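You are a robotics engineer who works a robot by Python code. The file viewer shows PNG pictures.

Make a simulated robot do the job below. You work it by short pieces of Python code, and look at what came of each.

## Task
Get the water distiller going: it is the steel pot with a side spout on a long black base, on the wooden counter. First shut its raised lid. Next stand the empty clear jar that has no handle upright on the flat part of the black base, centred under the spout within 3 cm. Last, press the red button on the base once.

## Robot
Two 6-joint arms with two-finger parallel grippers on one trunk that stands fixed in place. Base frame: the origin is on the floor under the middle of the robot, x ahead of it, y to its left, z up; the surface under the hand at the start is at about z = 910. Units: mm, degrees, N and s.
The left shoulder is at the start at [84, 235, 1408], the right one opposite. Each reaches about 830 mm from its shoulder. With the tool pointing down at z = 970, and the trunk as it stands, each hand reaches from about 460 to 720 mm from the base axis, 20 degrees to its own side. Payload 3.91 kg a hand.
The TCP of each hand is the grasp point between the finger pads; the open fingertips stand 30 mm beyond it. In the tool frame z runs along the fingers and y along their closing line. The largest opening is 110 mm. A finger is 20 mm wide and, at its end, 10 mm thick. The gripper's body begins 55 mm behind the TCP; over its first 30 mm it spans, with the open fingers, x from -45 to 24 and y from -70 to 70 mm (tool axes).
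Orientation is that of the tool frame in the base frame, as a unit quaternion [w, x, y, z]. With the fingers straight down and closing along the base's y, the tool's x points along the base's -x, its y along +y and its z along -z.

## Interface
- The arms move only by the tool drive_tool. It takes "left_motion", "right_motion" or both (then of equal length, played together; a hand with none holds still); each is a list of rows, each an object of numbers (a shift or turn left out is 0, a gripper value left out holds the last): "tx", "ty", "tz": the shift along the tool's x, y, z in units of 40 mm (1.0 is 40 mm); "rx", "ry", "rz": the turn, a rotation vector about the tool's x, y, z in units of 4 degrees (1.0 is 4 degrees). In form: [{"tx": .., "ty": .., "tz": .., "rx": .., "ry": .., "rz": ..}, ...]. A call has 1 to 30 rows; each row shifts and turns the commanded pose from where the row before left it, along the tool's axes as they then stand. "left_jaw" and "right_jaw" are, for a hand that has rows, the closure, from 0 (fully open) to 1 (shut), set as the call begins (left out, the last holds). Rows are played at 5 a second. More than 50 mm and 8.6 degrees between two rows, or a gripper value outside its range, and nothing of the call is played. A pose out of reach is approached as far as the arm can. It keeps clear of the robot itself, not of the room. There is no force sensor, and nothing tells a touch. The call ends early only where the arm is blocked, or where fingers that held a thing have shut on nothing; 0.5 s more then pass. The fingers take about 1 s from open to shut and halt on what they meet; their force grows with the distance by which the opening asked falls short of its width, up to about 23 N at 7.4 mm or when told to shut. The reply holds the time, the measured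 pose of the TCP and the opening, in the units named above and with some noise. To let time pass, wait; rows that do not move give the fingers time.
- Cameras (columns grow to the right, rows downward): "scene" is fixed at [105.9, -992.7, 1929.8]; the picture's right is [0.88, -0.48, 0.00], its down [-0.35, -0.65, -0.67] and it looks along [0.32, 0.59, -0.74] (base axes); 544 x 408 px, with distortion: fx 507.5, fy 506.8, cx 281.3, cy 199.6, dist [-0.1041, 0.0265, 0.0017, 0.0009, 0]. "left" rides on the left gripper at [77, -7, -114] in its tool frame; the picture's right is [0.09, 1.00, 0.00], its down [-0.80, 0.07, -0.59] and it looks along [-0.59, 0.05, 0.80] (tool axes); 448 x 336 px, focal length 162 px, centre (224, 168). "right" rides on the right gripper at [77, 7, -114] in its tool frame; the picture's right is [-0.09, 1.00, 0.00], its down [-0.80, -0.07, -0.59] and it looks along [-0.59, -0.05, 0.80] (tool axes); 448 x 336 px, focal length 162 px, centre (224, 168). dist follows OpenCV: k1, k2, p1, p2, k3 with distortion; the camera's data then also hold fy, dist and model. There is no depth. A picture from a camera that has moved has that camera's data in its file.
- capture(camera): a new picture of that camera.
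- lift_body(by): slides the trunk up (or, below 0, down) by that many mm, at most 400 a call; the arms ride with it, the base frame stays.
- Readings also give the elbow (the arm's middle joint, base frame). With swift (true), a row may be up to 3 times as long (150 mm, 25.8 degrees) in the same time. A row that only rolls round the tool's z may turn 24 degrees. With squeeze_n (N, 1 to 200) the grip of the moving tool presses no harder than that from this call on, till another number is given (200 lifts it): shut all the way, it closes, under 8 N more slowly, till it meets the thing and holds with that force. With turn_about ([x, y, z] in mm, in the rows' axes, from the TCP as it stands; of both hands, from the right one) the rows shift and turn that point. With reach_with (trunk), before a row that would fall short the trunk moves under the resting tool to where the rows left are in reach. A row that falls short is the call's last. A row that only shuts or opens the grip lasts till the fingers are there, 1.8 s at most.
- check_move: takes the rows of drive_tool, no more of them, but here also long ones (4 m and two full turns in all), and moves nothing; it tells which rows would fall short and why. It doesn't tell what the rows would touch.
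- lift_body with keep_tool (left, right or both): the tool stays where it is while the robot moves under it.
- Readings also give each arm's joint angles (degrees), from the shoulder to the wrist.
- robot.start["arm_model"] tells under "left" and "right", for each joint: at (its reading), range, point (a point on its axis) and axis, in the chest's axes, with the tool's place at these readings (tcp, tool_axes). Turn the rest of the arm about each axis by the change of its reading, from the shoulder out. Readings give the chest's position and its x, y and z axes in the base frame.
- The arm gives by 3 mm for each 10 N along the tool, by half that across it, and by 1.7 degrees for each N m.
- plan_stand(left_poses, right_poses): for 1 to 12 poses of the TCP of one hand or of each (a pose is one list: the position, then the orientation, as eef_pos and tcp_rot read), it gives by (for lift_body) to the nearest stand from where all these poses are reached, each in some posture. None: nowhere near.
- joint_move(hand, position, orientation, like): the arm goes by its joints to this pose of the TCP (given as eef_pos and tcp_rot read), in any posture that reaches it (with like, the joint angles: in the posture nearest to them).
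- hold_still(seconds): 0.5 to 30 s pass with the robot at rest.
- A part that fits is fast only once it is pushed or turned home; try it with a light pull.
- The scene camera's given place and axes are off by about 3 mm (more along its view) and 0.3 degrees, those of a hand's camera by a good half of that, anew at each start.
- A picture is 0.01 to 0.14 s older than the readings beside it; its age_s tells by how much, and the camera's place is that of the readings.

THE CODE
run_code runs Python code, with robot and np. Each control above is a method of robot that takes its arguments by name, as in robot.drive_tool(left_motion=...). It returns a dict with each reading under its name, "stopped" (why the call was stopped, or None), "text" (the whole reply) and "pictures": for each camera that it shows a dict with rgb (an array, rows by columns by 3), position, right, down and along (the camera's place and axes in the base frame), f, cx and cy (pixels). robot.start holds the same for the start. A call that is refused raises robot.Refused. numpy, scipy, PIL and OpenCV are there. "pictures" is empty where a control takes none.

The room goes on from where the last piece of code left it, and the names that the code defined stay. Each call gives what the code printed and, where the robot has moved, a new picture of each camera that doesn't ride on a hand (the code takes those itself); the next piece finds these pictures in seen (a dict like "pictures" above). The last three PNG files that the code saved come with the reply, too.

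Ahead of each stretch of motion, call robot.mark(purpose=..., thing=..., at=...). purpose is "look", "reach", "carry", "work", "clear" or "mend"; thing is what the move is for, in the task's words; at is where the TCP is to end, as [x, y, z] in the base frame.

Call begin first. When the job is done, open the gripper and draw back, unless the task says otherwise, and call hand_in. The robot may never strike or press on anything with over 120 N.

Request:
begin()

```text
The code runs in /workdir/runs/start0.
time_s: 0.0
left_eef_pos: [309.7, 320.3, 1415.7]
left_tcp_rot: [0.0, 0.001, 1.0, 0.0]
left_finger_gap: 110.0
left_joint angles: [12.1, 146.4, 0.0, 130.2, 144.7, -68.0, 25.4]
left_elbow: [54.4, 428.5, 1697.8]
right_eef_pos: [337.4, -369.0, 1416.1]
right_tcp_rot: [0.0, 0.0, 1.0, 0.0]
right_finger_gap: 109.9
right_joint angles: [10.7, 135.9, 0.0, 122.5, 135.5, -76.6, 25.2]
right_elbow: [68.9, -474.9, 1658.1]
trunk travel left (down, up): [-903.0, 37.0]
chest position: [2.9, -0.1, 1408.2]
chest axes: [[1.0, 0.0004, -0.002], [-0.0004, 1.0, 0.0003], [0.002, -0.0003, 1.0]]
at 0 s; pictures: scene
```

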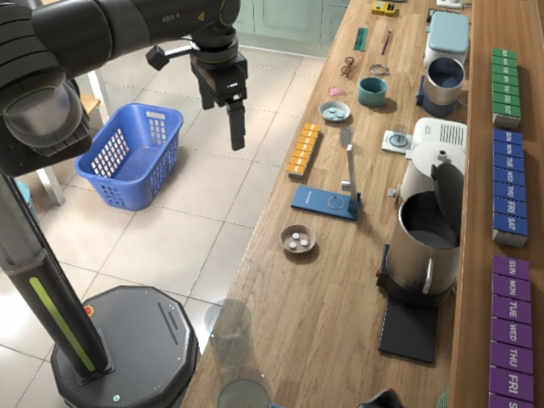

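```python
from PIL import Image
import json
print(robot.start.keys())
print(robot.start['arm_model'])
def sv(p,name,s=2):
    im=Image.fromarray(p['rgb']); im=im.resize((im.width*s,im.height*s),Image.LANCZOS); im.save(name)
P0={}
for c in ['scene','left','right']:
    r=robot.capture(camera=c); P0[c]=r['pictures'][c]; sv(P0[c],c+'.png',3 if c=='scene' else 2)
    print({k:v for k,v in P0[c].items() if k!='rgb'})
```

```text
dict_keys(['stopped', 'text', 'time_s', 'left_eef_pos', 'left_tcp_rot', 'left_finger_gap', 'left_joint angles', 'left_elbow', 'right_eef_pos', 'right_tcp_rot', 'right_finger_gap', 'right_joint angles', 'right_elbow', 'trunk travel left (down, up)', 'chest position', 'chest axes', 'pictures', 'arm_model'])
{'left': {'at': [12.12, 146.45, 0.0, 130.19, 144.67, -67.99, 25.45], 'range': [[-66.0, 170.0], [-23.0, 147.0], [0.0, 0.0], [2.0, 144.0], [-164.0, 164.0], [-115.0, 115.0], [-172.0, 172.0]], 'point': [[77.2, 165.4, 0.3], [80.9, 235.3, 0.6], [65.9, 293.8, 86.6], [50.6, 429.1, 291.2], [138.8, 400.0, 271.9], [304.2, 321.3, 198.7], [304.4, 321.2, 143.7]], 'axis': [[0.0005, -0.969, -0.2471], [0.9773, -0.0519, 0.2054], [0.0, 0.0, 0.0], [0.1568, 0.8291, -0.5366], [-0.8385, 0.3989, 0.3713], [-0.4297, -0.903, -0.0004], [-0.0036, 0.0013, 1.0]], 'slides': [False, False, False, False, False, False, False], 'tcp': [304.9, 321.1, 8.7], 'tool_axes': [[-1.0, 0.0, -0.0036], [0.0, 1.0, -0.0013], [0.0036, -0.0013, -1.0]]}, 'right': {'at': [10.71, 135.92, 0.0, 122.53, 135.53, -76.64, 25.15], 'range': [[-66.0, 170.0], [-23.0, 147.0], [0.0, 0.0], [2.0, 144.0], [-164.0, 164.0], [-115.0, 115.0], [-172.0, 172.0]], 'point': [[77.2, -164.6, 0.4], [80.5, -234.5, 0.7], [70.1, -307.7, 75.2], [65.5, -477.8, 252.7], [156.2, -450.6, 245.4], [330.0, -369.0, 200.5], [330.2, -369.0, 145.5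]], 'axis': [[-0.0005, -0.9688, 0.2477], [-0.9822, -0.046, -0.182], [0.0, 0.0, 0.0], [-0.1597, 0.7149, 0.6807], [0.8812, 0.414, -0.2281], [0.4256, -0.9049, 0.0019], [0.0036, -0.0005, -1.0]], 'slides': [False, False, False, False, False, False, False], 'tcp': [330.7, -369.0, 10.5], 'tool_axes': [[-1.0, -0.0007, -0.0036], [-0.0006, 1.0, -0.0005], [0.0036, -0.0005, -1.0]]}}
{'position': array([ 105.9, -992.7, 1929.8]), 'right': array([ 0.8775, -0.4796,  0.    ]), 'down': array([-0.3543, -0.6483, -0.6739]), 'along': array([ 0.3232,  0.5914, -0.7388]), 'f': 507.5, 'cx': 281.3, 'cy': 199.6, 'fy': 506.8, 'dist': array([-0.1041,  0.0265,  0.0017,  0.0009,  0.    ]), 'model': 'radial', 'age_s': 0.069}
{'position': array([ 232.9,  313.2, 1529. ]), 'right': array([-0.0878,  0.9962, -0.0023]), 'down': array([0.8006, 0.072 , 0.5948]), 'along': array([ 0.5927,  0.0503, -0.8038]), 'f': 162.0, 'cx': 224.0, 'cy': 168.0, 'age_s': 0.022}
{'position': array([ 260.6, -363.4, 1531.5]), 'right': array([ 8.800e-02,  9.961e-01, -2.000e-04]), 'down': array([ 0.8012, -0.0707,  0.5942]), 'along': array([ 0.5919, -0.0524, -0.8043]), 'f': 162.0, 'cx': 224.0, 'cy': 168.0, 'age_s': 0.039}
at 0 s; pictures: scene.png, left.png, right.png
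```

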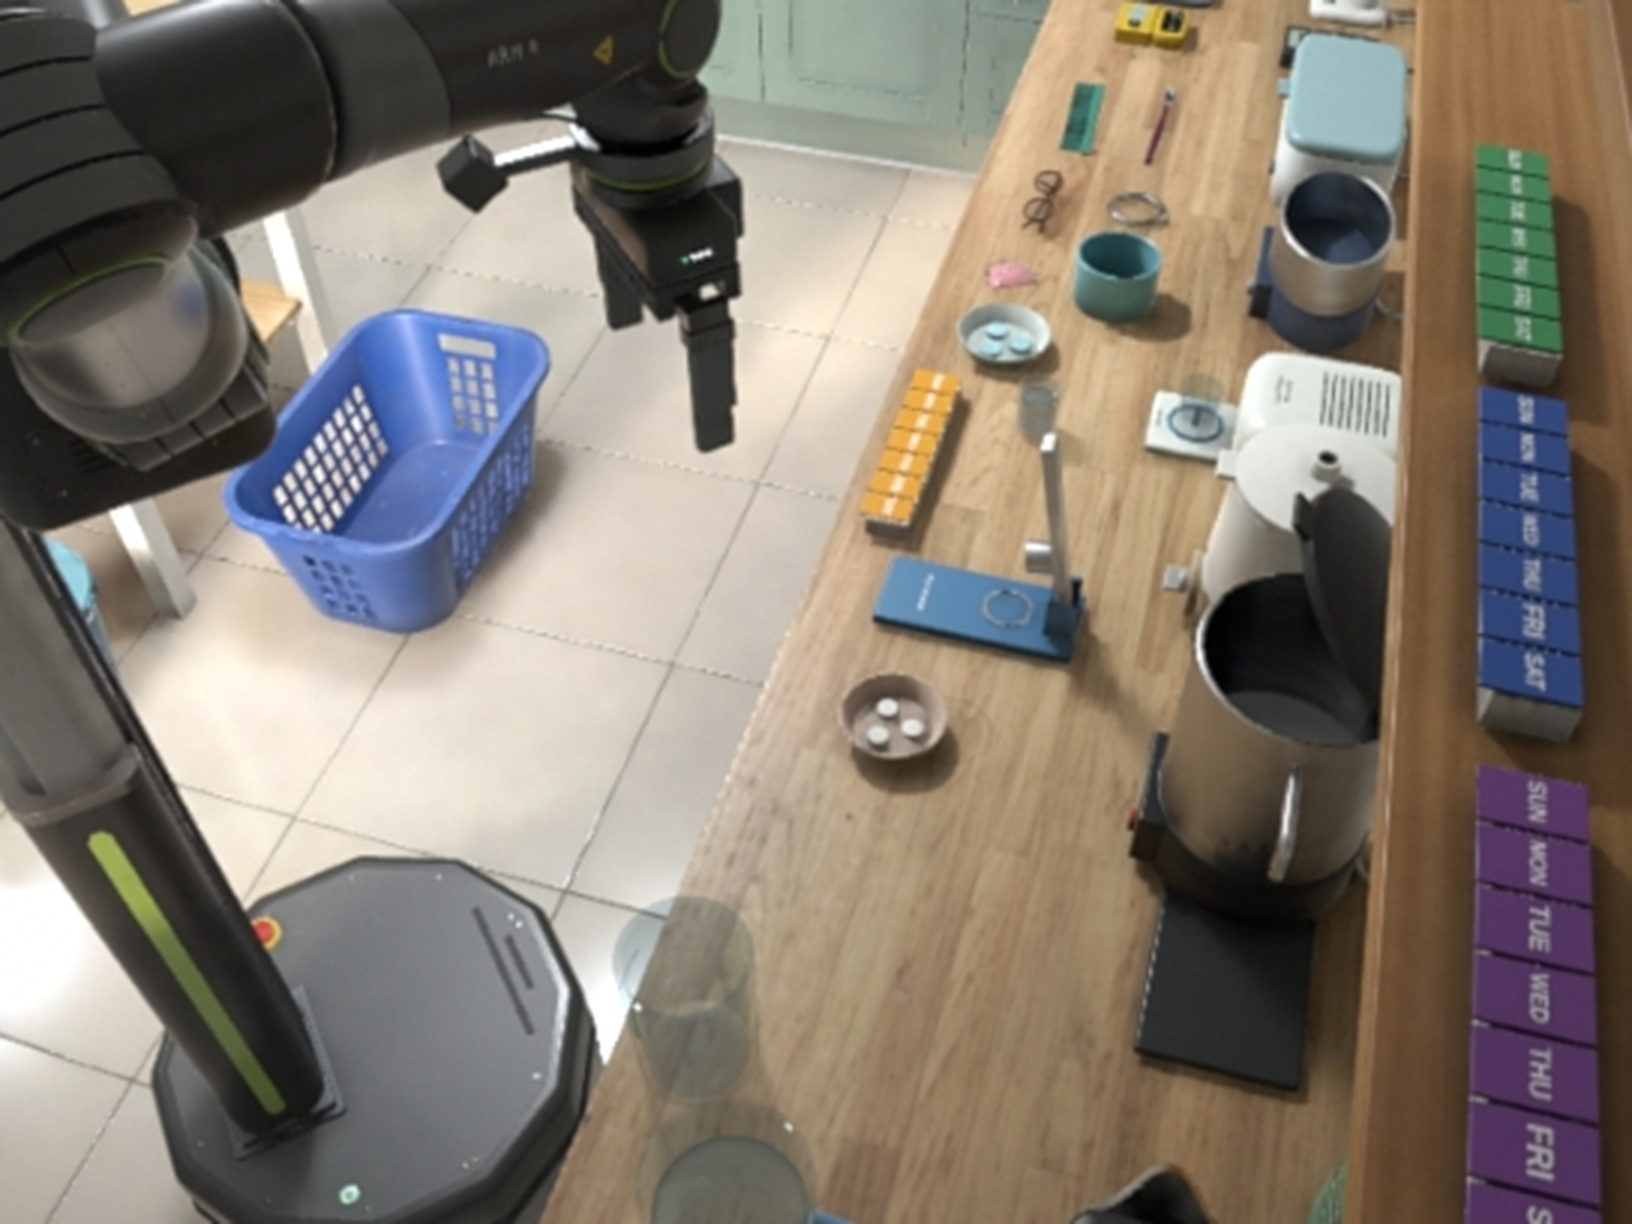

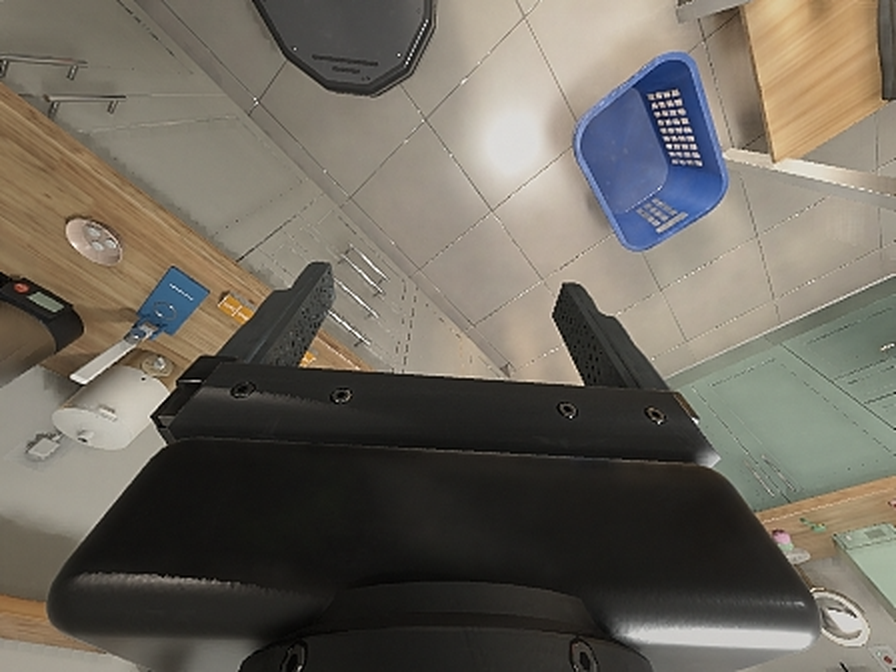

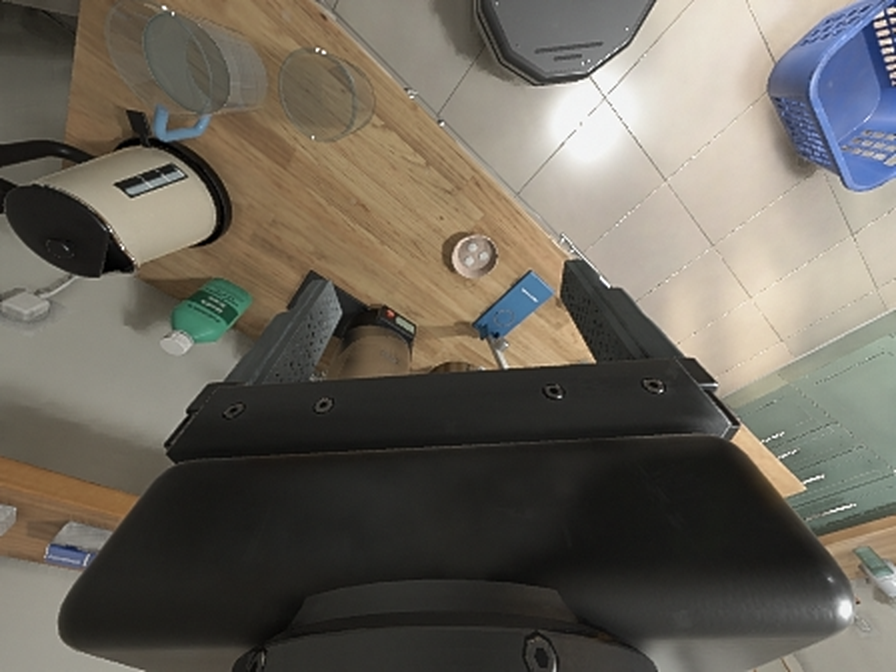

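```python
import cv2
from scipy.spatial.transform import Rotation as Rot
np.set_printoptions(precision=1,suppress=True)
def ray(p,u,v):
    fy=p.get('fy',p['f'])
    if 'dist' in p:
        K=np.array([[p['f'],0,p['cx']],[0,fy,p['cy']],[0,0,1.]])
        x,y=cv2.undistortPoints(np.array([[[u,v]]],float),K,np.array(p['dist'],float))[0,0]
    else: x,y=(u-p['cx'])/p['f'],(v-p['cy'])/fy
    d=x*np.array(p['right'])+y*np.array(p['down'])+np.array(p['along'])
    return np.array(p['position'],float),d/np.linalg.norm(d)
def onz(p,u,v,z):
    o,d=ray(p,u,v); return o+d*(z-o[2])/d[2]
def proj(p,X):
    X=np.atleast_2d(X)-np.array(p['position'])
    z=X@np.array(p['along']); x=X@np.array(p['right'])/z; y=X@np.array(p['down'])/z
    if 'dist' in p:
        k1,k2,p1,p2,k3=p['dist']; r2=x*x+y*y; s=1+k1*r2+k2*r2*r2+k3*r2**3
        x,y=x*s+2*p1*x*y+p2*(r2+2*x*x), y*s+p1*(r2+2*y*y)+2*p2*x*y
    return np.c_[x*p['f']+p['cx'],y*p.get('fy',p['f'])+p['cy']]
def tri(*obs):
    A=np.zeros((3,3));b=np.zeros(3);R=[]
    for p,u,v in obs:
        o,d=ray(p,u,v);M=np.eye(3)-np.outer(d,d);A+=M;b+=M@o;R.append((o,M))
    X=np.linalg.solve(A,b)
    return X,[round(float(np.linalg.norm(M@(X-o))),1) for o,M in R]
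def crop(p,box,name,s=8,pts=None,grid=10):
    from PIL import ImageDraw
    x0,y0,x1,y1=box
    im=Image.fromarray(p['rgb']).crop(box).resize(((x1-x0)*s,(y1-y0)*s),Image.BICUBIC)
    d=ImageDraw.Draw(im)
    for x in range((x0//grid+1)*grid,x1,grid):
        d.line([((x-x0+.5)*s,0),((x-x0+.5)*s,8)],fill='yellow'); d.text(((x-x0+.5)*s+2,8),str(x),fill='yellow')
    for y in range((y0//grid+1)*grid,y1,grid):
        d.line([(0,(y-y0+.5)*s),(8,(y-y0+.5)*s)],fill='yellow'); d.text((10,(y-y0+.5)*s-4),str(y),fill='yellow')
    if pts is not None:
        for u,v in proj(p,pts):
            a,b=(u-x0+.5)*s,(v-y0+.5)*s; d.ellipse([a-1.5,b-1.5,a+1.5,b+1.5],fill='red')
    im.save(name)
S,L,Rr=P0['scene'],P0['left'],P0['right']
f3=lambda u,v:((u+.5)/3-.5,(v+.5)/3-.5)
f2=lambda u,v:((u+.5)/2-.5,(v+.5)/2-.5)
print('button',tri((S,*f3(1133,820)),(L,*f2(21,287)),(Rr,*f2(390,314))))
print('bowl',tri((S,*f3(893,724)),(L,*f2(97,240)),(Rr,*f2(476,256))))
print('blue corner',tri((S,*f3(893,556)),(L,*f2(210,291)),(Rr,*f2(555,293))))
print('blue corner2',tri((S,*f3(873,615)),(L,*f2(173,265)),(Rr,*f2(532,270))))
for n,uv in dict(e1=(545,1220),e2=(1050,0),e3=(780,650),b1=(1135,1050),b2=(1300,1088),b3=(1313,925),b4=(1165,895)).items(): print(n,onz(S,*f3(*uv),910))
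crop(S,(360,140,490,380),'a.png',6)
crop(S,(180,280,300,408),'b.png',8)
crop(Rr,(40,0,230,200),'c.png',6)
```

```text
button (array([ 617.5, -518.6,  949.5]), [2.0, 3.0, 1.6])
bowl (array([ 511.5, -332.6,  928.9]), [0.5, 2.7, 2.4])
blue corner (array([ 610.4, -164.2,  923. ]), [3.2, 4.1, 4.7])
blue corner2 (array([ 556.1, -217.5,  922.4]), [3.7, 3.8, 2.1])
e1 [ 105.2 -574.1  910. ]
e2 [1384.4  722.8  910. ]
e3 [ 473.2 -201.5  910. ]
b1 [ 524.6 -662.   910. ]
b2 [ 610.4 -744.1  910. ]
b3 [ 705.  -644.9  910. ]
b4 [ 621.1 -567.3  910. ]
at 0 s; pictures: a.png, b.png, c.png
```

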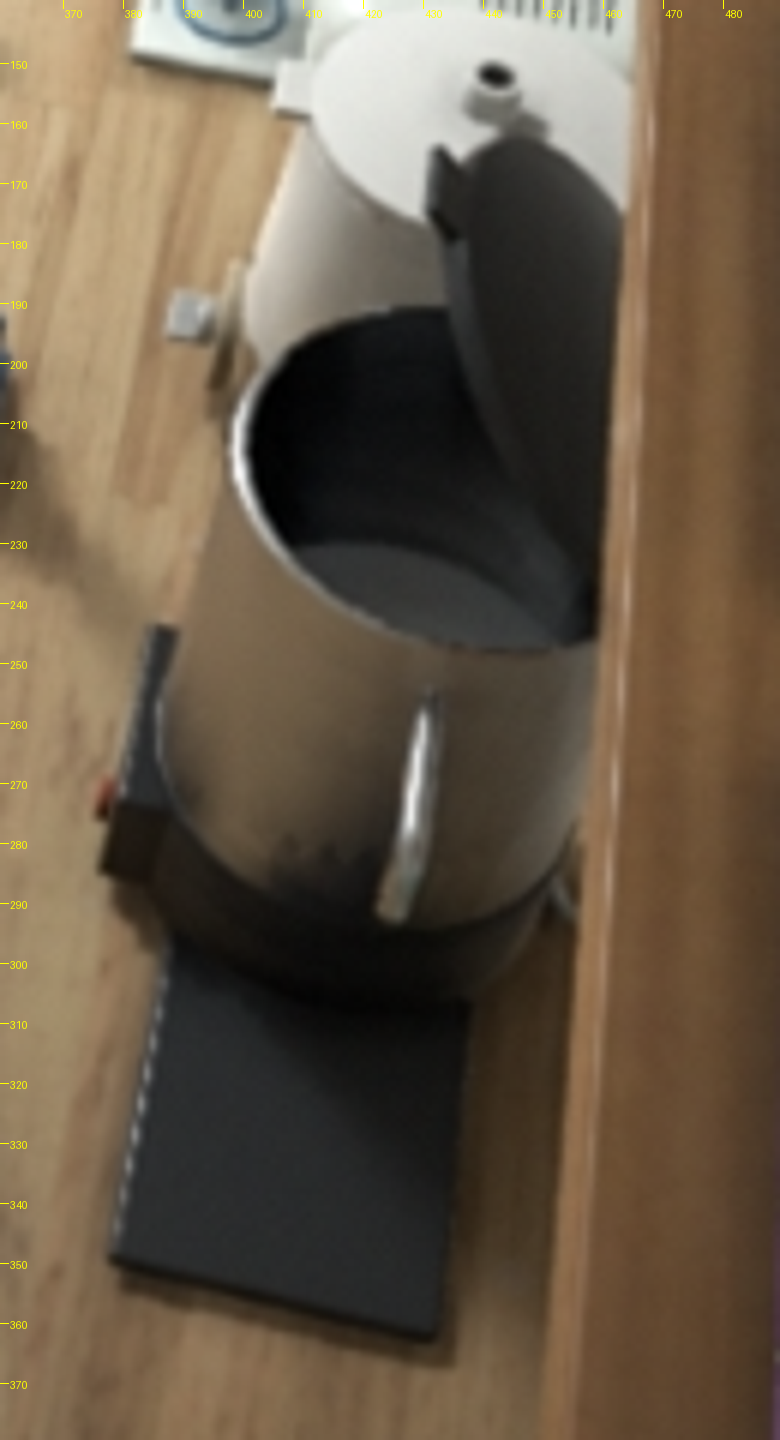

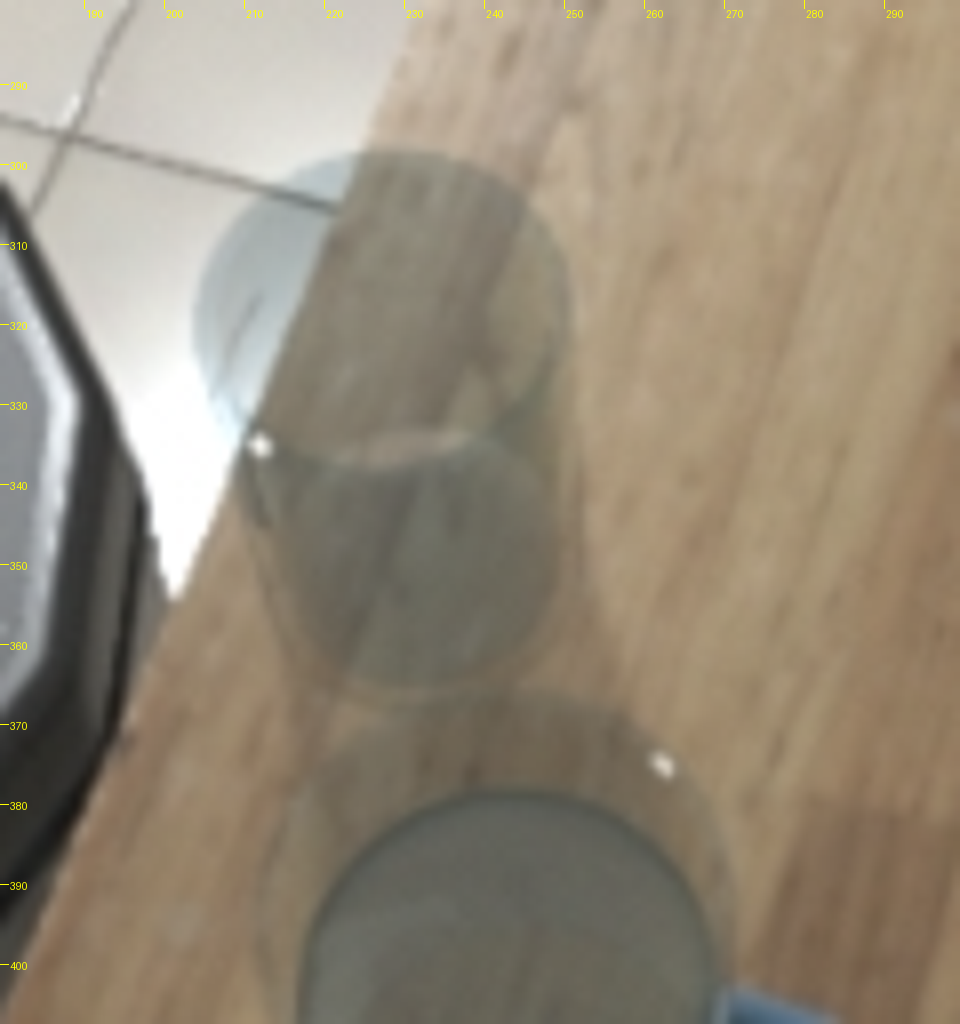

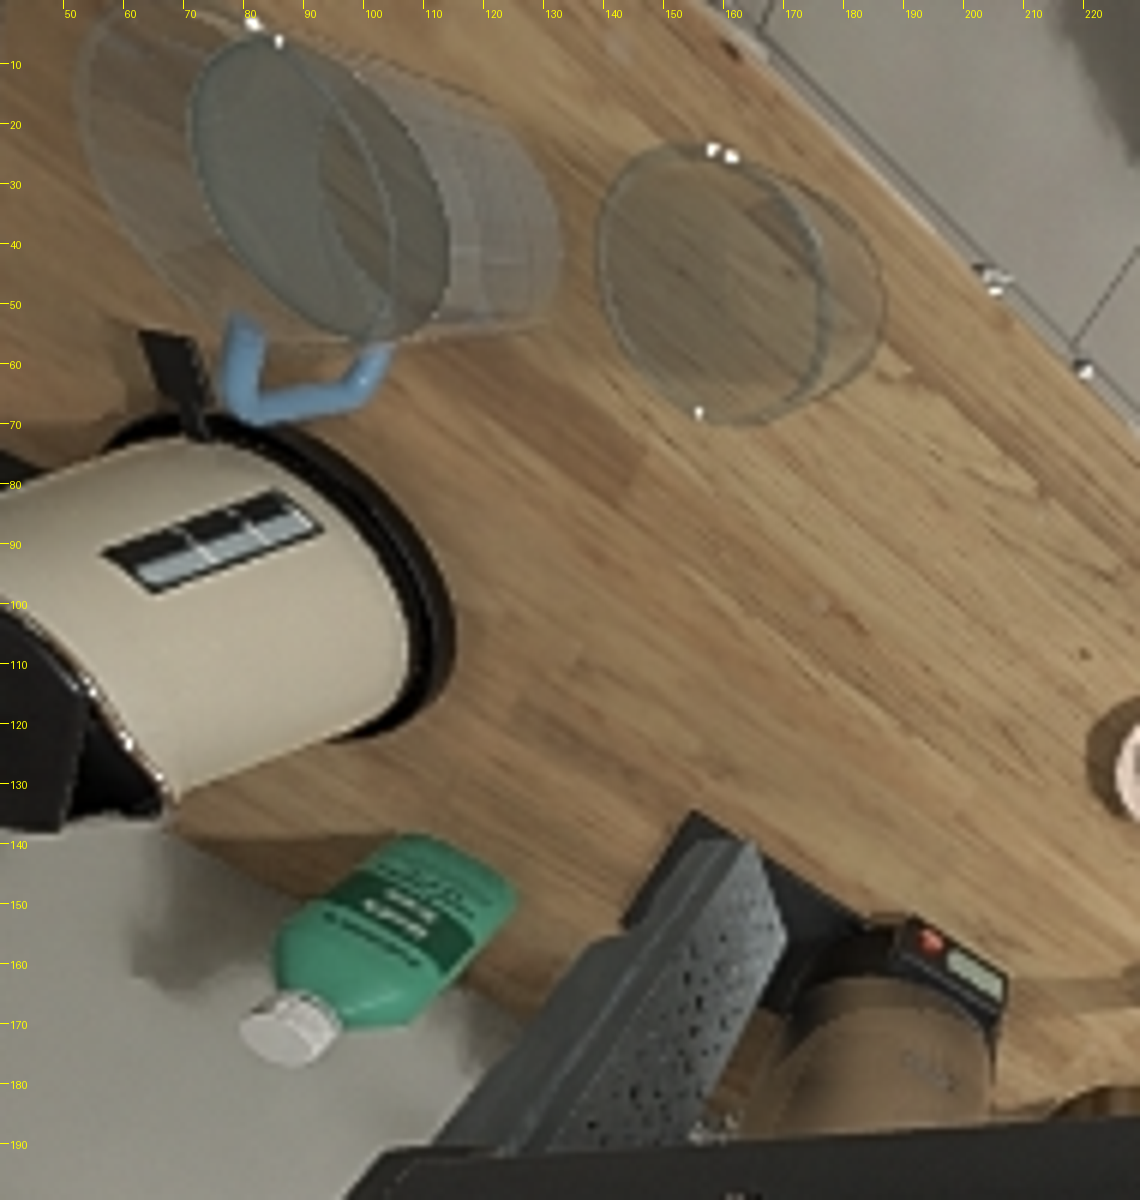

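```python
from scipy.optimize import least_squares
def cpx(box,s): return lambda a,b:(box[0]+a/s-.5,box[1]+b/s-.5)
ca=cpx((360,140),6);cb=cpx((180,280),8);cc=cpx((40,0),6)
def circ(c,r,n=60):
    t=np.linspace(0,2*np.pi,n,endpoint=False);return np.c_[c[0]+r*np.cos(t),c[1]+r*np.sin(t),np.full(n,c[2])]
def cres(p,uvs,c,r):
    return [np.linalg.norm(onz(p,u,v,c[2])[:2]-c[:2])-r for u,v in uvs]
jt_s=[cb(*q) for q in [(192,320),(215,235),(280,172),(390,147),(490,170),(555,235),(574,300),(215,400),(260,447),(370,473)]]
jt_r=[cc(*q) for q in [(595,250),(615,178),(690,140),(770,170),(822,245),(832,320),(800,400),(735,428),(660,400),(610,330)]]
jb_s=[cb(*q) for q in [(410,708),(330,690),(500,682),(560,630)]]
jb_r=[cc(*q) for q in [(886,300),(865,230),(865,365),(820,190)]]
def f(x):
    return cres(S,jt_s,x[:3],x[3])+cres(Rr,jt_r,x[:3],x[3])
r=least_squares(f,[270,-500,1030,45]);print(r.x,np.round(r.fun,1))
def f(x):
    return cres(S,jb_s,[x[0],x[1],911],x[2])+cres(Rr,jb_r,[x[0],x[1],911],x[2])
r2=least_squares(f,[270,-500,45]);print(r2.x,np.round(r2.fun,1))
U=np.array([np.cos(np.radians(45.4)),np.sin(np.radians(45.4)),0]);N=np.array([U[1],-U[0],0]);Z=np.array([0,0,1.])
def cf(X): return np.array([np.dot(X,N),np.dot(X,U),X[2]])
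def bf(n,u,z): return n*N+u*U+z*Z
print('jar',cf(r.x[:3]))
X,e=tri((S,*ca(110,1255)),(Rr,*cc(694,812)));print('base corner',X,cf(X),e)
X,e=tri((S,*ca(436,1335)),(Rr,*cc(622,920)));print('base corner2',X,cf(X),e)
rim=[ca(*q) for q in [(232,450),(250,380),(310,325),(400,303),(260,535),(330,603),(420,643),(520,655),(590,643)]]
bot=[ca(*q) for q in [(160,740),(185,820),(270,900),(400,930),(500,912),(550,870)]]
for z in [1080,1100,1120,1140,1160,1180]:
    q=least_squares(lambda x:cres(S,rim,[x[0],x[1],z],x[2]),[680,-570,80]);print(z,q.x,cf([*q.x[:2],z]),np.abs(q.fun).max())
for z in [950,960,970,980,990]:
    q=least_squares(lambda x:cres(S,bot,[x[0],x[1],z],x[2]),[680,-570,80]);print('bot',z,q.x,cf([*q.x[:2],z]),np.abs(q.fun).max())
print('button',cf([617.5,-518.6,949.5]))
crop(L,(0,110,130,336),'a.png',6)
crop(Rr,(0,170,130,336),'b.png',6)
crop(Rr,(130,120,280,200),'c.png',9)
```

```text
[ 247.4 -516.  1059.4   45.5] [-0.1  0.4  0.4 -1.3 -0.5  0.1  1.1 -0.   0.2 -1.3 -0.7 -0.6 -0.5  1.3
  1.3 -0.5 -1.4 -0.2  1.6  0.6]
[ 246.2 -514.3   39.2] [-1.6  0.1 -1.1  2.2 -1.4  0.  -0.   1.7]
jar [ 538.5 -193.7 1059.4]
base corner [ 517.6 -665.3  925.9] [ 835.7 -110.3  925.9] [1.5, 1.5]
base corner2 [ 598.  -746.9  925.2] [ 950.3 -111.9  925.2] [3.4, 3.4]
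1080 [ 752.6 -525.1   85.3] [ 904.6  154.5 1080. ] 0.654074187820882
1100 [ 737.4 -536.2   83.3] [ 901.5  136.  1100. ] 0.6386805866818861
1120 [ 722.2 -547.2   81.3] [ 898.4  117.5 1120. ] 0.6232869197884554
1140 [ 706.9 -558.2   79.2] [ 895.3   98.9 1140. ] 0.6078933307561556
1160 [ 691.7 -569.2   77.2] [ 892.2   80.4 1160. ] 0.5924997624647119
1180 [ 676.5 -580.2   75.2] [ 889.    61.9 1180. ] 0.5771061717966575
bot 950 [ 722.  -549.4   81.7] [899.8 115.8 950. ] 1.454440901606361
bot 960 [ 715.7 -553.9   80.9] [898.5 108.2 960. ] 1.4395966311968067
bot 970 [ 709.5 -558.4   80.1] [897.2 100.6 970. ] 1.4247523670164668
bot 980 [ 703.2 -562.9   79.2] [895.9  92.9 980. ] 1.409908102735244
bot 990 [ 696.9 -567.5   78.4] [894.6  85.3 990. ] 1.395063884305202
button [803.8  64.3 949.5]
at 0 s; pictures: a.png, b.png, c.png
```

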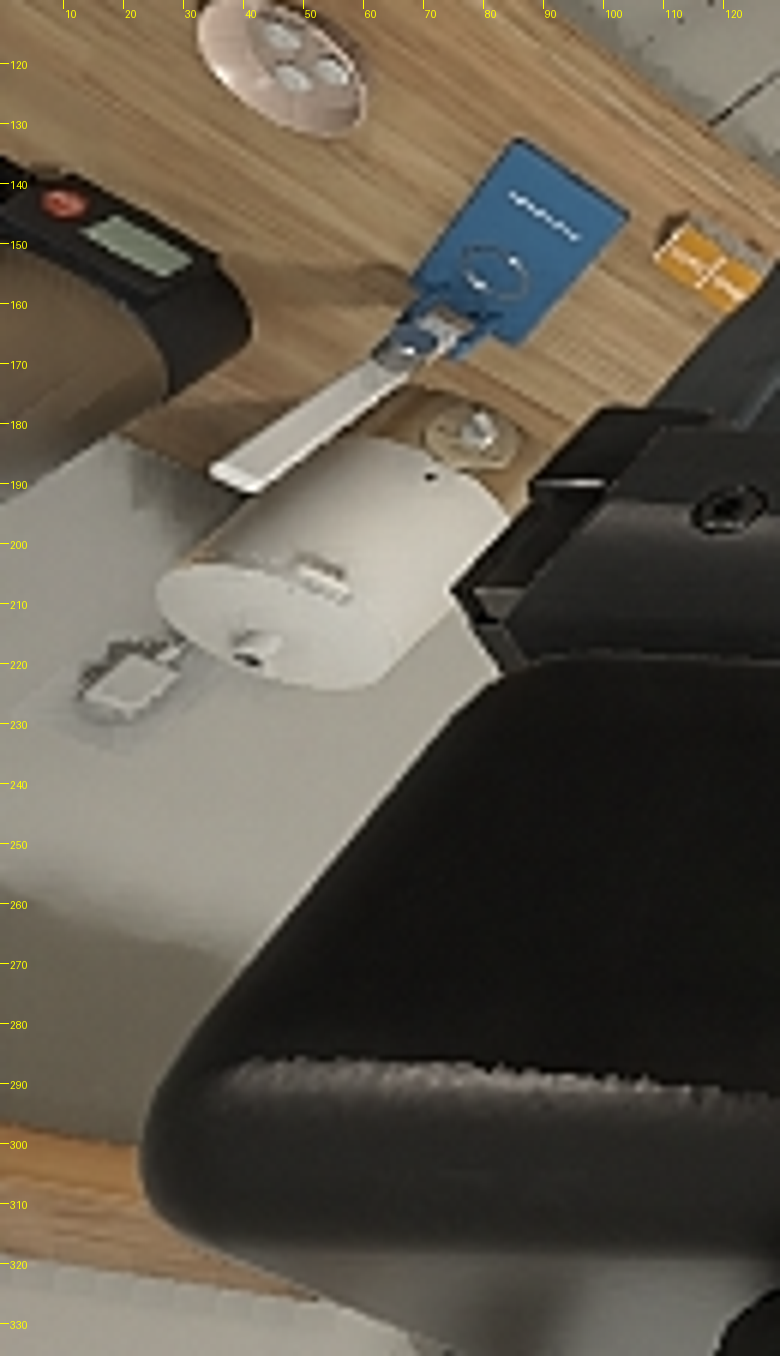

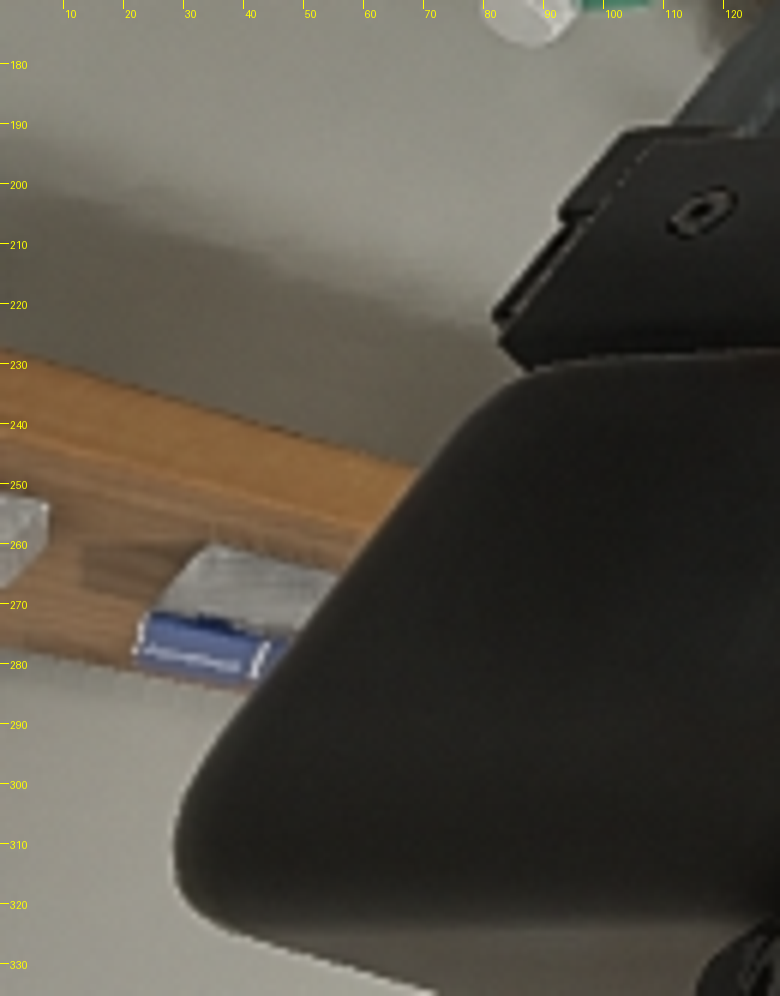

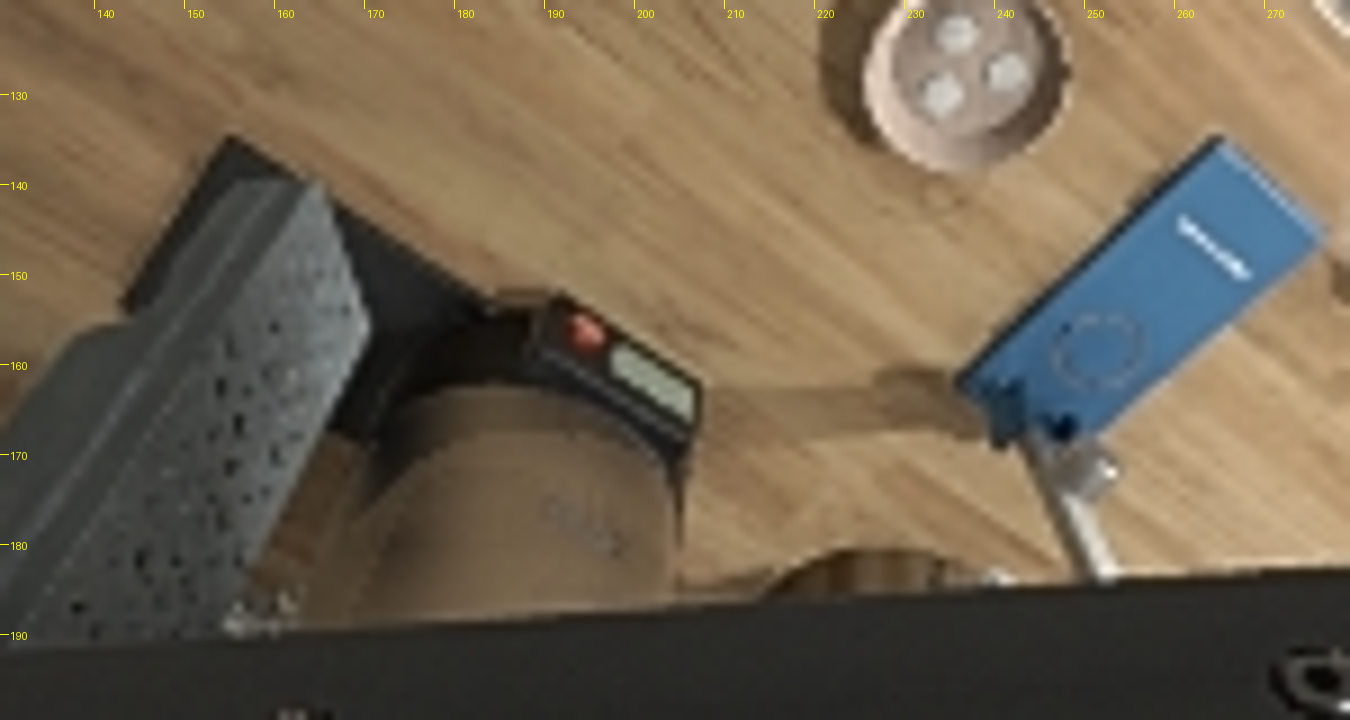

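```python
def nzline(p,u,v):
    o,d=ray(p,u,v);return cf(o)[[0,2]],cf(d)[[0,2]]
def nzx(*obs):
    A=np.zeros((2,2));b=np.zeros(2)
    for p,u,v in obs:
        o,d=nzline(p,u,v);d=d/np.linalg.norm(d);M=np.eye(2)-np.outer(d,d);A+=M;b+=M@o
    return np.linalg.solve(A,b)
print('shelf top edge',nzx((S,466,175),(Rr,0,242.5)),nzx((S,457,350),(Rr,55,256)),nzx((S,457,350),(L,10,308)))
print('shelf bottom edge',nzx((S,463,175),(Rr,0,227)),nzx((S,450.5,350),(Rr,60,245)),nzx((S,450.5,350),(L,10,298.5)))
print('wall',cf(onz(Rr,*cc(250,865),912)),cf(onz(L,18,181.5,912)))
print('edge',cf(onz(S,*f3(780,650),912)),cf(onz(Rr,*cc(900,190),912)))
print('counter z', nzx((S,*f3(780,650)),(Rr,*cc(900,195))))
def onn(p,u,v,n):
    o,d=ray(p,u,v); return o+d*(n-o@N)/(d@N)
def onu(p,u,v,uu):
    o,d=ray(p,u,v); return o+d*(uu-o@U)/(d@U)
print('spout tip',cf(tri((S,*ca(392,912)),(Rr,155.5,188.5))[0]),tri((S,*ca(392,912)),(Rr,155.5,188.5)))
for uu in [80,90,100]:
    print('lid tab',cf(onu(S,*ca(435,180),uu)),cf(onu(S,*ca(458,205),uu)))
print('cam',cf(S['position']))
print('shoulder R',cf([84,-235,1408]),'L',cf([84,235,1408]),'tcpR',cf(robot.start['right_eef_pos']),'tcpL',cf(robot.start['left_eef_pos']))
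print('lever top',cf(tri((S,*f3(1050,440)),(L,38.5,189))[0]))
print('jug', cf(onz(Rr,*cc(440,220),912)), 'kettle',cf(onz(Rr,*cc(455,630),915)),cf(onz(Rr,*cc(330,450),915)),'bottle',cf(onz(Rr,*cc(420,835),912)),cf(onz(Rr,*cc(515,895),912)))
print('bowl',cf([511.5,-332.6,928.9]))
jg_s=[cb(*q) for q in [(252,900),(300,770),(400,705),(490,688),(600,710),(680,790),(735,900),(270,1010)]]
jg_r=[cc(*q) for q in [(72,90),(95,20),(250,22),(330,90),(385,190),(395,260),(130,240),(90,165)]]
r=least_squares(lambda x:cres(S,jg_s,x[:3],x[3])+cres(Rr,jg_r,x[:3],x[3]),[220,-650,1080,50]);print('jug top',cf(r.x[:3]),r.x,np.round(r.fun,1))
print('kettle spout',cf(tri((S,*f3(1165,1170)),(Rr,*cc(170,805)))[0]),tri((S,*f3(1165,1170)),(Rr,*cc(170,805))))
print('jug handle',cf(tri((S,*cb(735,1005)),(Rr,*cc(245,320)))[0]),tri((S,*cb(735,1005)),(Rr,*cc(245,320))), cf(onz(Rr,*cc(240,410),1060)))
```

```text
shelf top edge [ 896.1 1382.7] [ 898.  1380.7] [ 898.  1380.8]
shelf bottom edge [ 896.3 1360.4] [ 894.5 1362.1] [ 894.9 1360.5]
wall [1083.2 -338.2  912. ] [1094.8  123.3  912. ]
edge [479.  187.1 912. ] [ 473.9 -179.4  912. ]
counter z [476.1 902. ]
spout tip [ 907.6  -23.6 1087.4] (array([ 629.7, -654.1, 1087.4]), [23.5, 23.5])
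lid tab [ 856.1   80.  1286.2] [ 864.9   80.  1277.9]
lid tab [ 857.3   90.  1277.2] [ 866.2   90.  1268.7]
lid tab [ 858.4  100.  1268.1] [ 867.5  100.  1259.6]
cam [ 772.4 -632.5 1929.8]
shoulder R [ 224.8 -108.3 1408. ] L [-105.2  226.3 1408. ] tcpR [ 499.3  -25.8 1416.1] tcpL [  -4.4  445.5 1415.7]
lever top [ 679.7  272.4 1131.2]
jug [ 628.6 -348.9  912. ] kettle [ 822.5 -277.7  915. ] [ 768.2 -362.6  915. ] bottle [ 981.6 -252.   912. ] [ 987.3 -183.7  912. ]
bowl [597.7 122.3 928.9]
jug top [ 614.6 -333.5 1077.4] [ 203.4 -669.  1077.4   50.6] [ 0.1  2.   0.2 -0.5 -0.3 -2.2  2.  -0.5  0.6 -0.7 -1.4  0.3  0.6 -0.2
 -0.  -0. ]
kettle spout [ 850.8 -281.5 1126.8] (array([ 408.1, -797.8, 1126.8]), [0.7, 0.7])
jug handle [ 667.1 -333.3 1058. ] (array([ 241. , -705.7, 1058. ]), [2.0, 2.0]) [ 699.4 -327.8 1060. ]
at 0 s; pictures: none, as the robot has not moved
```

```python
AM=robot.start['arm_model']['right']
CH=np.array(robot.start['chest position']);CA=np.array(robot.start['chest axes']).T
def fk(q,allp=False):
    R=np.eye(3);t=np.zeros(3);pts=[]
    for i in range(7):
        a=np.array(AM['axis'][i]);p=np.array(AM['point'][i]);pts.append(CH+CA@(R@p+t))
        if np.linalg.norm(a)<.1: continue
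        Ri=Rot.from_rotvec(a/np.linalg.norm(a)*np.radians(q[i]-AM['at'][i])).as_matrix()
        t=R@(p-Ri@p)+t;R=R@Ri
    P=CH+CA@(R@np.array(AM['tcp'])+t);M=CA@R@np.array(AM['tool_axes']).T
    return (P,M,pts) if allp else (P,M)
idx=[0,1,3,4,5,6]
def ik(P,M,q0):
    def full(x): q=np.zeros(7);q[idx]=x;return q
    def f(x):
        p,m=fk(full(x));return np.r_[p-P,200*Rot.from_matrix(m.T@M).as_rotvec()]
    r=least_squares(f,np.array(q0)[idx],method='lm');return full(r.x),np.linalg.norm(r.fun)
def ori(head,tilt):
    h=np.cos(np.radians(head))*N+np.sin(np.radians(head))*U
    z=h*np.cos(np.radians(tilt))-Z*np.sin(np.radians(tilt)); y=np.cross(Z,h); x=np.cross(y,z)
    return np.c_[x,y,z]
def q2m(q): return Rot.from_quat([q[1],q[2],q[3],q[0]]).as_matrix()
def pose(w): return bf(*w[:3]),ori(w[3],w[4])
q=np.array(robot.start['right_joint angles']);print(fk(q)[0])
W=[(499.3,-25.8,1416,44.6,90),(700,80,1370,10,45),(855,95,1310,10,45),(820,95,1185,10,45),(700,60,1220,5,40),(470,-60,1150,-30,30),(450,-143,1080,-30,25),(530,-190,1035,-30,25),(700,-120,1070,10,25),(885,-50,1050,30,25),(780,-110,1080,30,25),(740,64,980,0,40),(783,64,975,0,40)]
for a,b in zip(W[:-1],W[1:]):
    for s in np.linspace(0,1,11)[1:]:
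        w=np.array(a)*(1-s)+np.array(b)*s
        q,e=ik(*pose(w),q)
        if s in(.5,1): print(w,q,round(e,1),'elbow',cf(fk(q,True)[2][3]))
```

```text
[ 334.1 -369.1 1417.9]
[ 599.6   27.1 1393.    27.3   67.5] [ -5.2 143.2   0.  117.9 120.6 -45.7  44.7] 0.0 elbow [ 397.  -233.6 1686. ]
[ 700.   80. 1370.   10.   45.] [-28.1 162.1   0.  109.9  79.4 -24.3 105.2] 0.0 elbow [ 410.8  -89.8 1700.5]
[ 777.5   87.5 1340.    10.    45. ] [-42.4 163.3   0.   92.5  91.5 -16.3  91.9] 0.0 elbow [ 453.8  -53.4 1659. ]
[ 855.   95. 1310.   10.   45.] [-58.4 165.7   0.   70.1 138.1 -12.8  47.6] 0.0 elbow [ 492.7  -18.9 1597.4]
[ 837.5   95.  1247.5   10.    45. ] [-63.6 168.    0.   75.1  93.1  -6.7  96.1] 0.0 elbow [ 499.9   -1.9 1574.1]
[ 820.   95. 1185.   10.   45.] [-70.3 171.3   0.   77.3  33.5  -9.  160. ] 0.0 elbow [ 506.4   19.  1540.5]
[ 760.    77.5 1202.5    7.5   42.5] [-61.1 170.5   0.   96.8  27.6 -23.3 167.2] 0.0 elbow [ 488.3   10.6 1584.9]
[ 700.   60. 1220.    5.   40.] [-54.1 170.9   0.  113.1  27.6 -36.  170.9] 0.0 elbow [ 468.9    5.7 1616.7]
[ 585.     0.  1185.   -12.5   35. ] [-60.2 188.9   0.  132.9  39.4 -55.1 200.3] 0.0 elbow [ 427.5  104.1 1576. ]
[ 470.  -60. 1150.  -30.   30.] [-71.  220.7   0.  141.5  58.4 -45.8 234.9] 0.0 elbow [ 303.5  214.5 1461.7]
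[ 460.  -101.5 1115.   -30.    27.5] [-86.1 215.8   0.  139.2  58.3 -59.7 240.5] 0.0 elbow [ 351.3  198.  1394.6]
[ 450. -143. 1080.  -30.   25.] [-100.   210.3    0.   134.3   58.7  -71.2  243.2] 0.0 elbow [ 387.3  163.9 1328.4]
[ 490.  -166.5 1057.5  -30.    25. ] [-103.4  196.4    0.   127.5   50.8  -77.1  234.7] 0.0 elbow [ 453.9  107.8 1328.3]
[ 530. -190. 1035.  -30.   25.] [-106.2  186.4    0.   119.6   44.   -77.6  227. ] 0.0 elbow [ 492.3   57.6 1329.8]
[ 615.  -155.  1052.5  -10.    25. ] [-101.1  171.8    0.   115.1   19.   -84.9  208.9] 0.0 elbow [ 534.8   -5.9 1382.4]
[ 700. -120. 1070.   10.   25.] [-96.  158.8   0.  104.2  -8.4 -76.9 194.8] 0.0 elbow [ 553.5  -71.  1429.1]
[ 792.5  -85.  1060.    20.    25. ] [-99.7 159.8   0.   81.2 -19.6 -60.8 201.4] 0.0 elbow [ 553.   -70.9 1410.8]
[ 885.  -50. 1050.   30.   25.] [-114.1  163.     0.    43.4  -35.8  -45.2  224. ] 0.0 elbow [ 543.   -81.9 1340.9]
[ 832.5  -80.  1065.    30.    25. ] [-104.4  157.8    0.    66.8  -35.   -56.8  211.1] 0.0 elbow [ 553.8  -90.2 1394.2]
[ 780. -110. 1080.   30.   25.] [-98.6 151.5   0.   82.9 -37.4 -65.  201.5] 0.0 elbow [ 556.8 -117.6 1430.2]
[ 760.   -23.  1030.    15.    32.5] [-96.4 170.2   0.   85.4  -5.7 -52.8 199.1] 0.0 elbow [ 537.6   -6.4 1408.8]
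[740.  64. 980.   0.  40.] [-97.8 187.    0.   73.3  31.1 -32.5 189.8] 0.0 elbow [ 491.    77.9 1373.4]
[761.5  64.  977.5   0.   40. ] [-99.9 185.8   0.   67.2  32.6 -28.8 186.8] 0.0 elbow [ 495.6   68.1 1364.2]
[783.  64. 975.   0.  40.] [-102.4  184.7    0.    60.4   35.2  -24.7  183. ] 0.0 elbow [ 499.1   58.  1352.8]
at 0 s; pictures: none, as the robot has not moved
```

```python
LIM=np.array(AM['range'])
def wrap(q):
    q=(q+180)%360-180;return q
def ok(q,m=0): return all(LIM[i,0]+m<=q[i]<=LIM[i,1]-m for i in idx)
rng=np.random.default_rng(0)
def allik(P,M,dz=0,n=25):
    out=[]
    for k in range(n):
        q0=rng.uniform(LIM[:,0],LIM[:,1]);q,e=ik(P-Z*dz,M,q0);q=wrap(q)
        if e<1 and ok(q) and not any(np.abs(q-o).max()<2 for o in out): out.append(q)
    return out
FL=np.diag([-1.,-1,1])
import time;t0=time.time()
for name,w in dict(lid0=W[2],lid1=W[3],jar=W[7],jar2=(530,-190,1035,0,25),place=W[9],btn=W[12]).items():
    for dz in [0,-200,-400]:
        for fl in [0,1]:
            P,M=pose(w)
            for q in allik(P,M@FL if fl else M,dz,12): print(name,dz,'camtop' if fl else 'camlow',q,'elbow',cf(fk(q,True)[2][3]+Z*dz))
print(time.time()-t0)
```

```text
lid0 0 camlow [ 47.5  45.9   0.   78.3  18.6 -89.6  29.1] elbow [ 553.2  -96.  1277.9]
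lid0 0 camlow [  47.5   45.9    0.    78.3 -161.4   89.6 -150.8] elbow [ 553.2  -96.1 1278. ]
lid0 0 camtop [  47.5   45.8    0.    78.3 -161.4   89.6   29.1] elbow [ 553.2  -95.9 1278. ]
lid0 0 camtop [  47.5   45.8    0.    78.3   18.6  -89.6 -150.9] elbow [ 553.2  -95.9 1277.9]
lid0 -200 camlow [  75.6   47.8    0.    63.9   14.2 -102.8   17.5] elbow [ 577.   -37.1 1217.4]
lid1 0 camlow [ 32.3  39.7   0.   85.   13.1 -80.9  35.1] elbow [ 506.9 -121.8 1199.3]
lid1 0 camtop [  32.3   39.7    0.    85.    13.1  -81.  -144.9] elbow [ 506.9 -121.7 1199.3]
lid1 -200 camlow [  53.4   48.1    0.    85.4   20.5 -102.1   29.9] elbow [ 565.1  -89.4 1110.6]
lid1 -200 camlow [  53.4   48.1    0.    85.4 -159.5  102.1 -150.1] elbow [ 565.1  -89.5 1110.7]
lid1 -200 camtop [  53.4   48.1    0.    85.4   20.4 -102.1 -150.1] elbow [ 565.1  -89.2 1110.6]
lid1 -200 camtop [  53.4   48.1    0.    85.4 -159.6  102.1   29.9] elbow [ 565.1  -89.3 1110.7]
lid1 -400 camlow [  85.8   46.6    0.    62.5    9.8 -110.8   14.6] elbow [ 570.1  -16.9 1068.6]
lid1 -400 camtop [  85.8   46.6    0.    62.5    9.8 -110.8 -165.4] elbow [ 570.   -16.8 1068.7]
jar 0 camlow [-31.3  23.1   0.  124.2 137.2  81.5 -95.4] elbow [ 188.5 -321.6 1127.6]
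jar 0 camlow [-31.3  23.1   0.  124.2 -42.7 -81.5  84.6] elbow [ 188.5 -321.7 1127.6]
jar 0 camtop [-31.3  23.1   0.  124.2 -42.7 -81.5 -95.4] elbow [ 188.6 -321.6 1127.5]
jar 0 camtop [-31.3  23.1   0.  124.2 137.2  81.5  84.6] elbow [ 188.5 -321.5 1127.5]
jar2 0 camlow [-45.7  35.8   0.  124.1 -40.6 -50.3  90.2] elbow [ 185.3 -403.6 1211. ]
jar2 0 camlow [-45.7  35.8   0.  124.1 139.4  50.3 -89.8] elbow [ 185.2 -403.5 1211. ]
jar2 0 camtop [-45.7  35.8   0.  124.1 139.4  50.3  90.2] elbow [ 185.2 -403.5 1210.8]
jar2 0 camtop [-45.7  35.8   0.  124.1 -40.6 -50.3 -89.8] elbow [ 185.3 -403.5 1210.9]
place 0 camlow [  13.2   48.9    0.    56.7 -109.3   17.   155.7] elbow [ 468.7 -233.5 1190.7]
place 0 camlow [ 13.2  48.9   0.   56.7  70.7 -17.  -24.3] elbow [ 468.7 -233.4 1190.6]
place 0 camtop [  13.2   48.9    0.    56.8 -109.4   17.   -24.2] elbow [ 468.7 -233.5 1190.7]
place 0 camtop [ 13.2  48.9   0.   56.8  70.6 -17.  155.8] elbow [ 468.6 -233.4 1190.6]
place -200 camlow [  11.9   70.     0.    79.7 -124.2   33.8 -165.9] elbow [ 497.  -298.5 1097.4]
place -200 camlow [ 11.9  70.    0.   79.7  55.8 -33.8  14.1] elbow [ 496.9 -298.4 1097.2]
place -200 camtop [  11.9   70.     0.    79.8 -124.2   33.9   14.1] elbow [ 497.  -298.4 1097.3]
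place -200 camtop [  11.9   70.     0.    79.8   55.8  -33.9 -165.9] elbow [ 496.9 -298.4 1097.2]
place -400 camlow [-31.1 131.4   0.   74.5  -2.    8.  138.5] elbow [ 476.1 -239.4 1210. ]
place -400 camlow [  31.6   82.5    0.    78.3 -112.8   54.7 -169.3] elbow [ 527.2 -285.8  994.1]
place -400 camlow [ 31.6  82.5   0.   78.3  67.1 -54.7  10.7] elbow [ 527.2 -285.8  994. ]
place -400 camtop [  31.6   82.5    0.    78.4   67.1  -54.7 -169.2] elbow [ 527.2 -285.7  994. ]
place -400 camtop [-31.1 131.4   0.   74.6  -2.    8.  -41.5] elbow [ 476.1 -239.4 1210.1]
place -400 camtop [  31.6   82.5    0.    78.4 -112.9   54.7   10.8] elbow [ 527.2 -285.8  994.1]
btn 0 camlow [ 17.8  25.    0.   71.4 -13.6 -55.   53.5] elbow [ 413.7 -121.  1113.7]
btn 0 camtop [  17.8   25.     0.    71.3  -13.6  -55.  -126.5] elbow [ 413.7 -120.9 1113.7]
btn -200 camlow [ 24.7  37.9   0.   96.5   1.9 -86.1  46.5] elbow [ 479.6 -144.7  970.3]
btn -200 camtop [  24.7   37.9    0.    96.4    1.9  -86.1 -133.5] elbow [ 479.7 -144.6  970.3]
btn -400 camlow [  46.2   49.1    0.    99.2   13.7 -108.6   40.7] elbow [ 555.2 -115.7  883.8]
btn -400 camtop [  46.2   49.     0.    99.2   13.7 -108.6 -139.3] elbow [ 555.2 -115.5  883.8]
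6.829255819320679
at 0 s; pictures: none, as the robot has not moved
```

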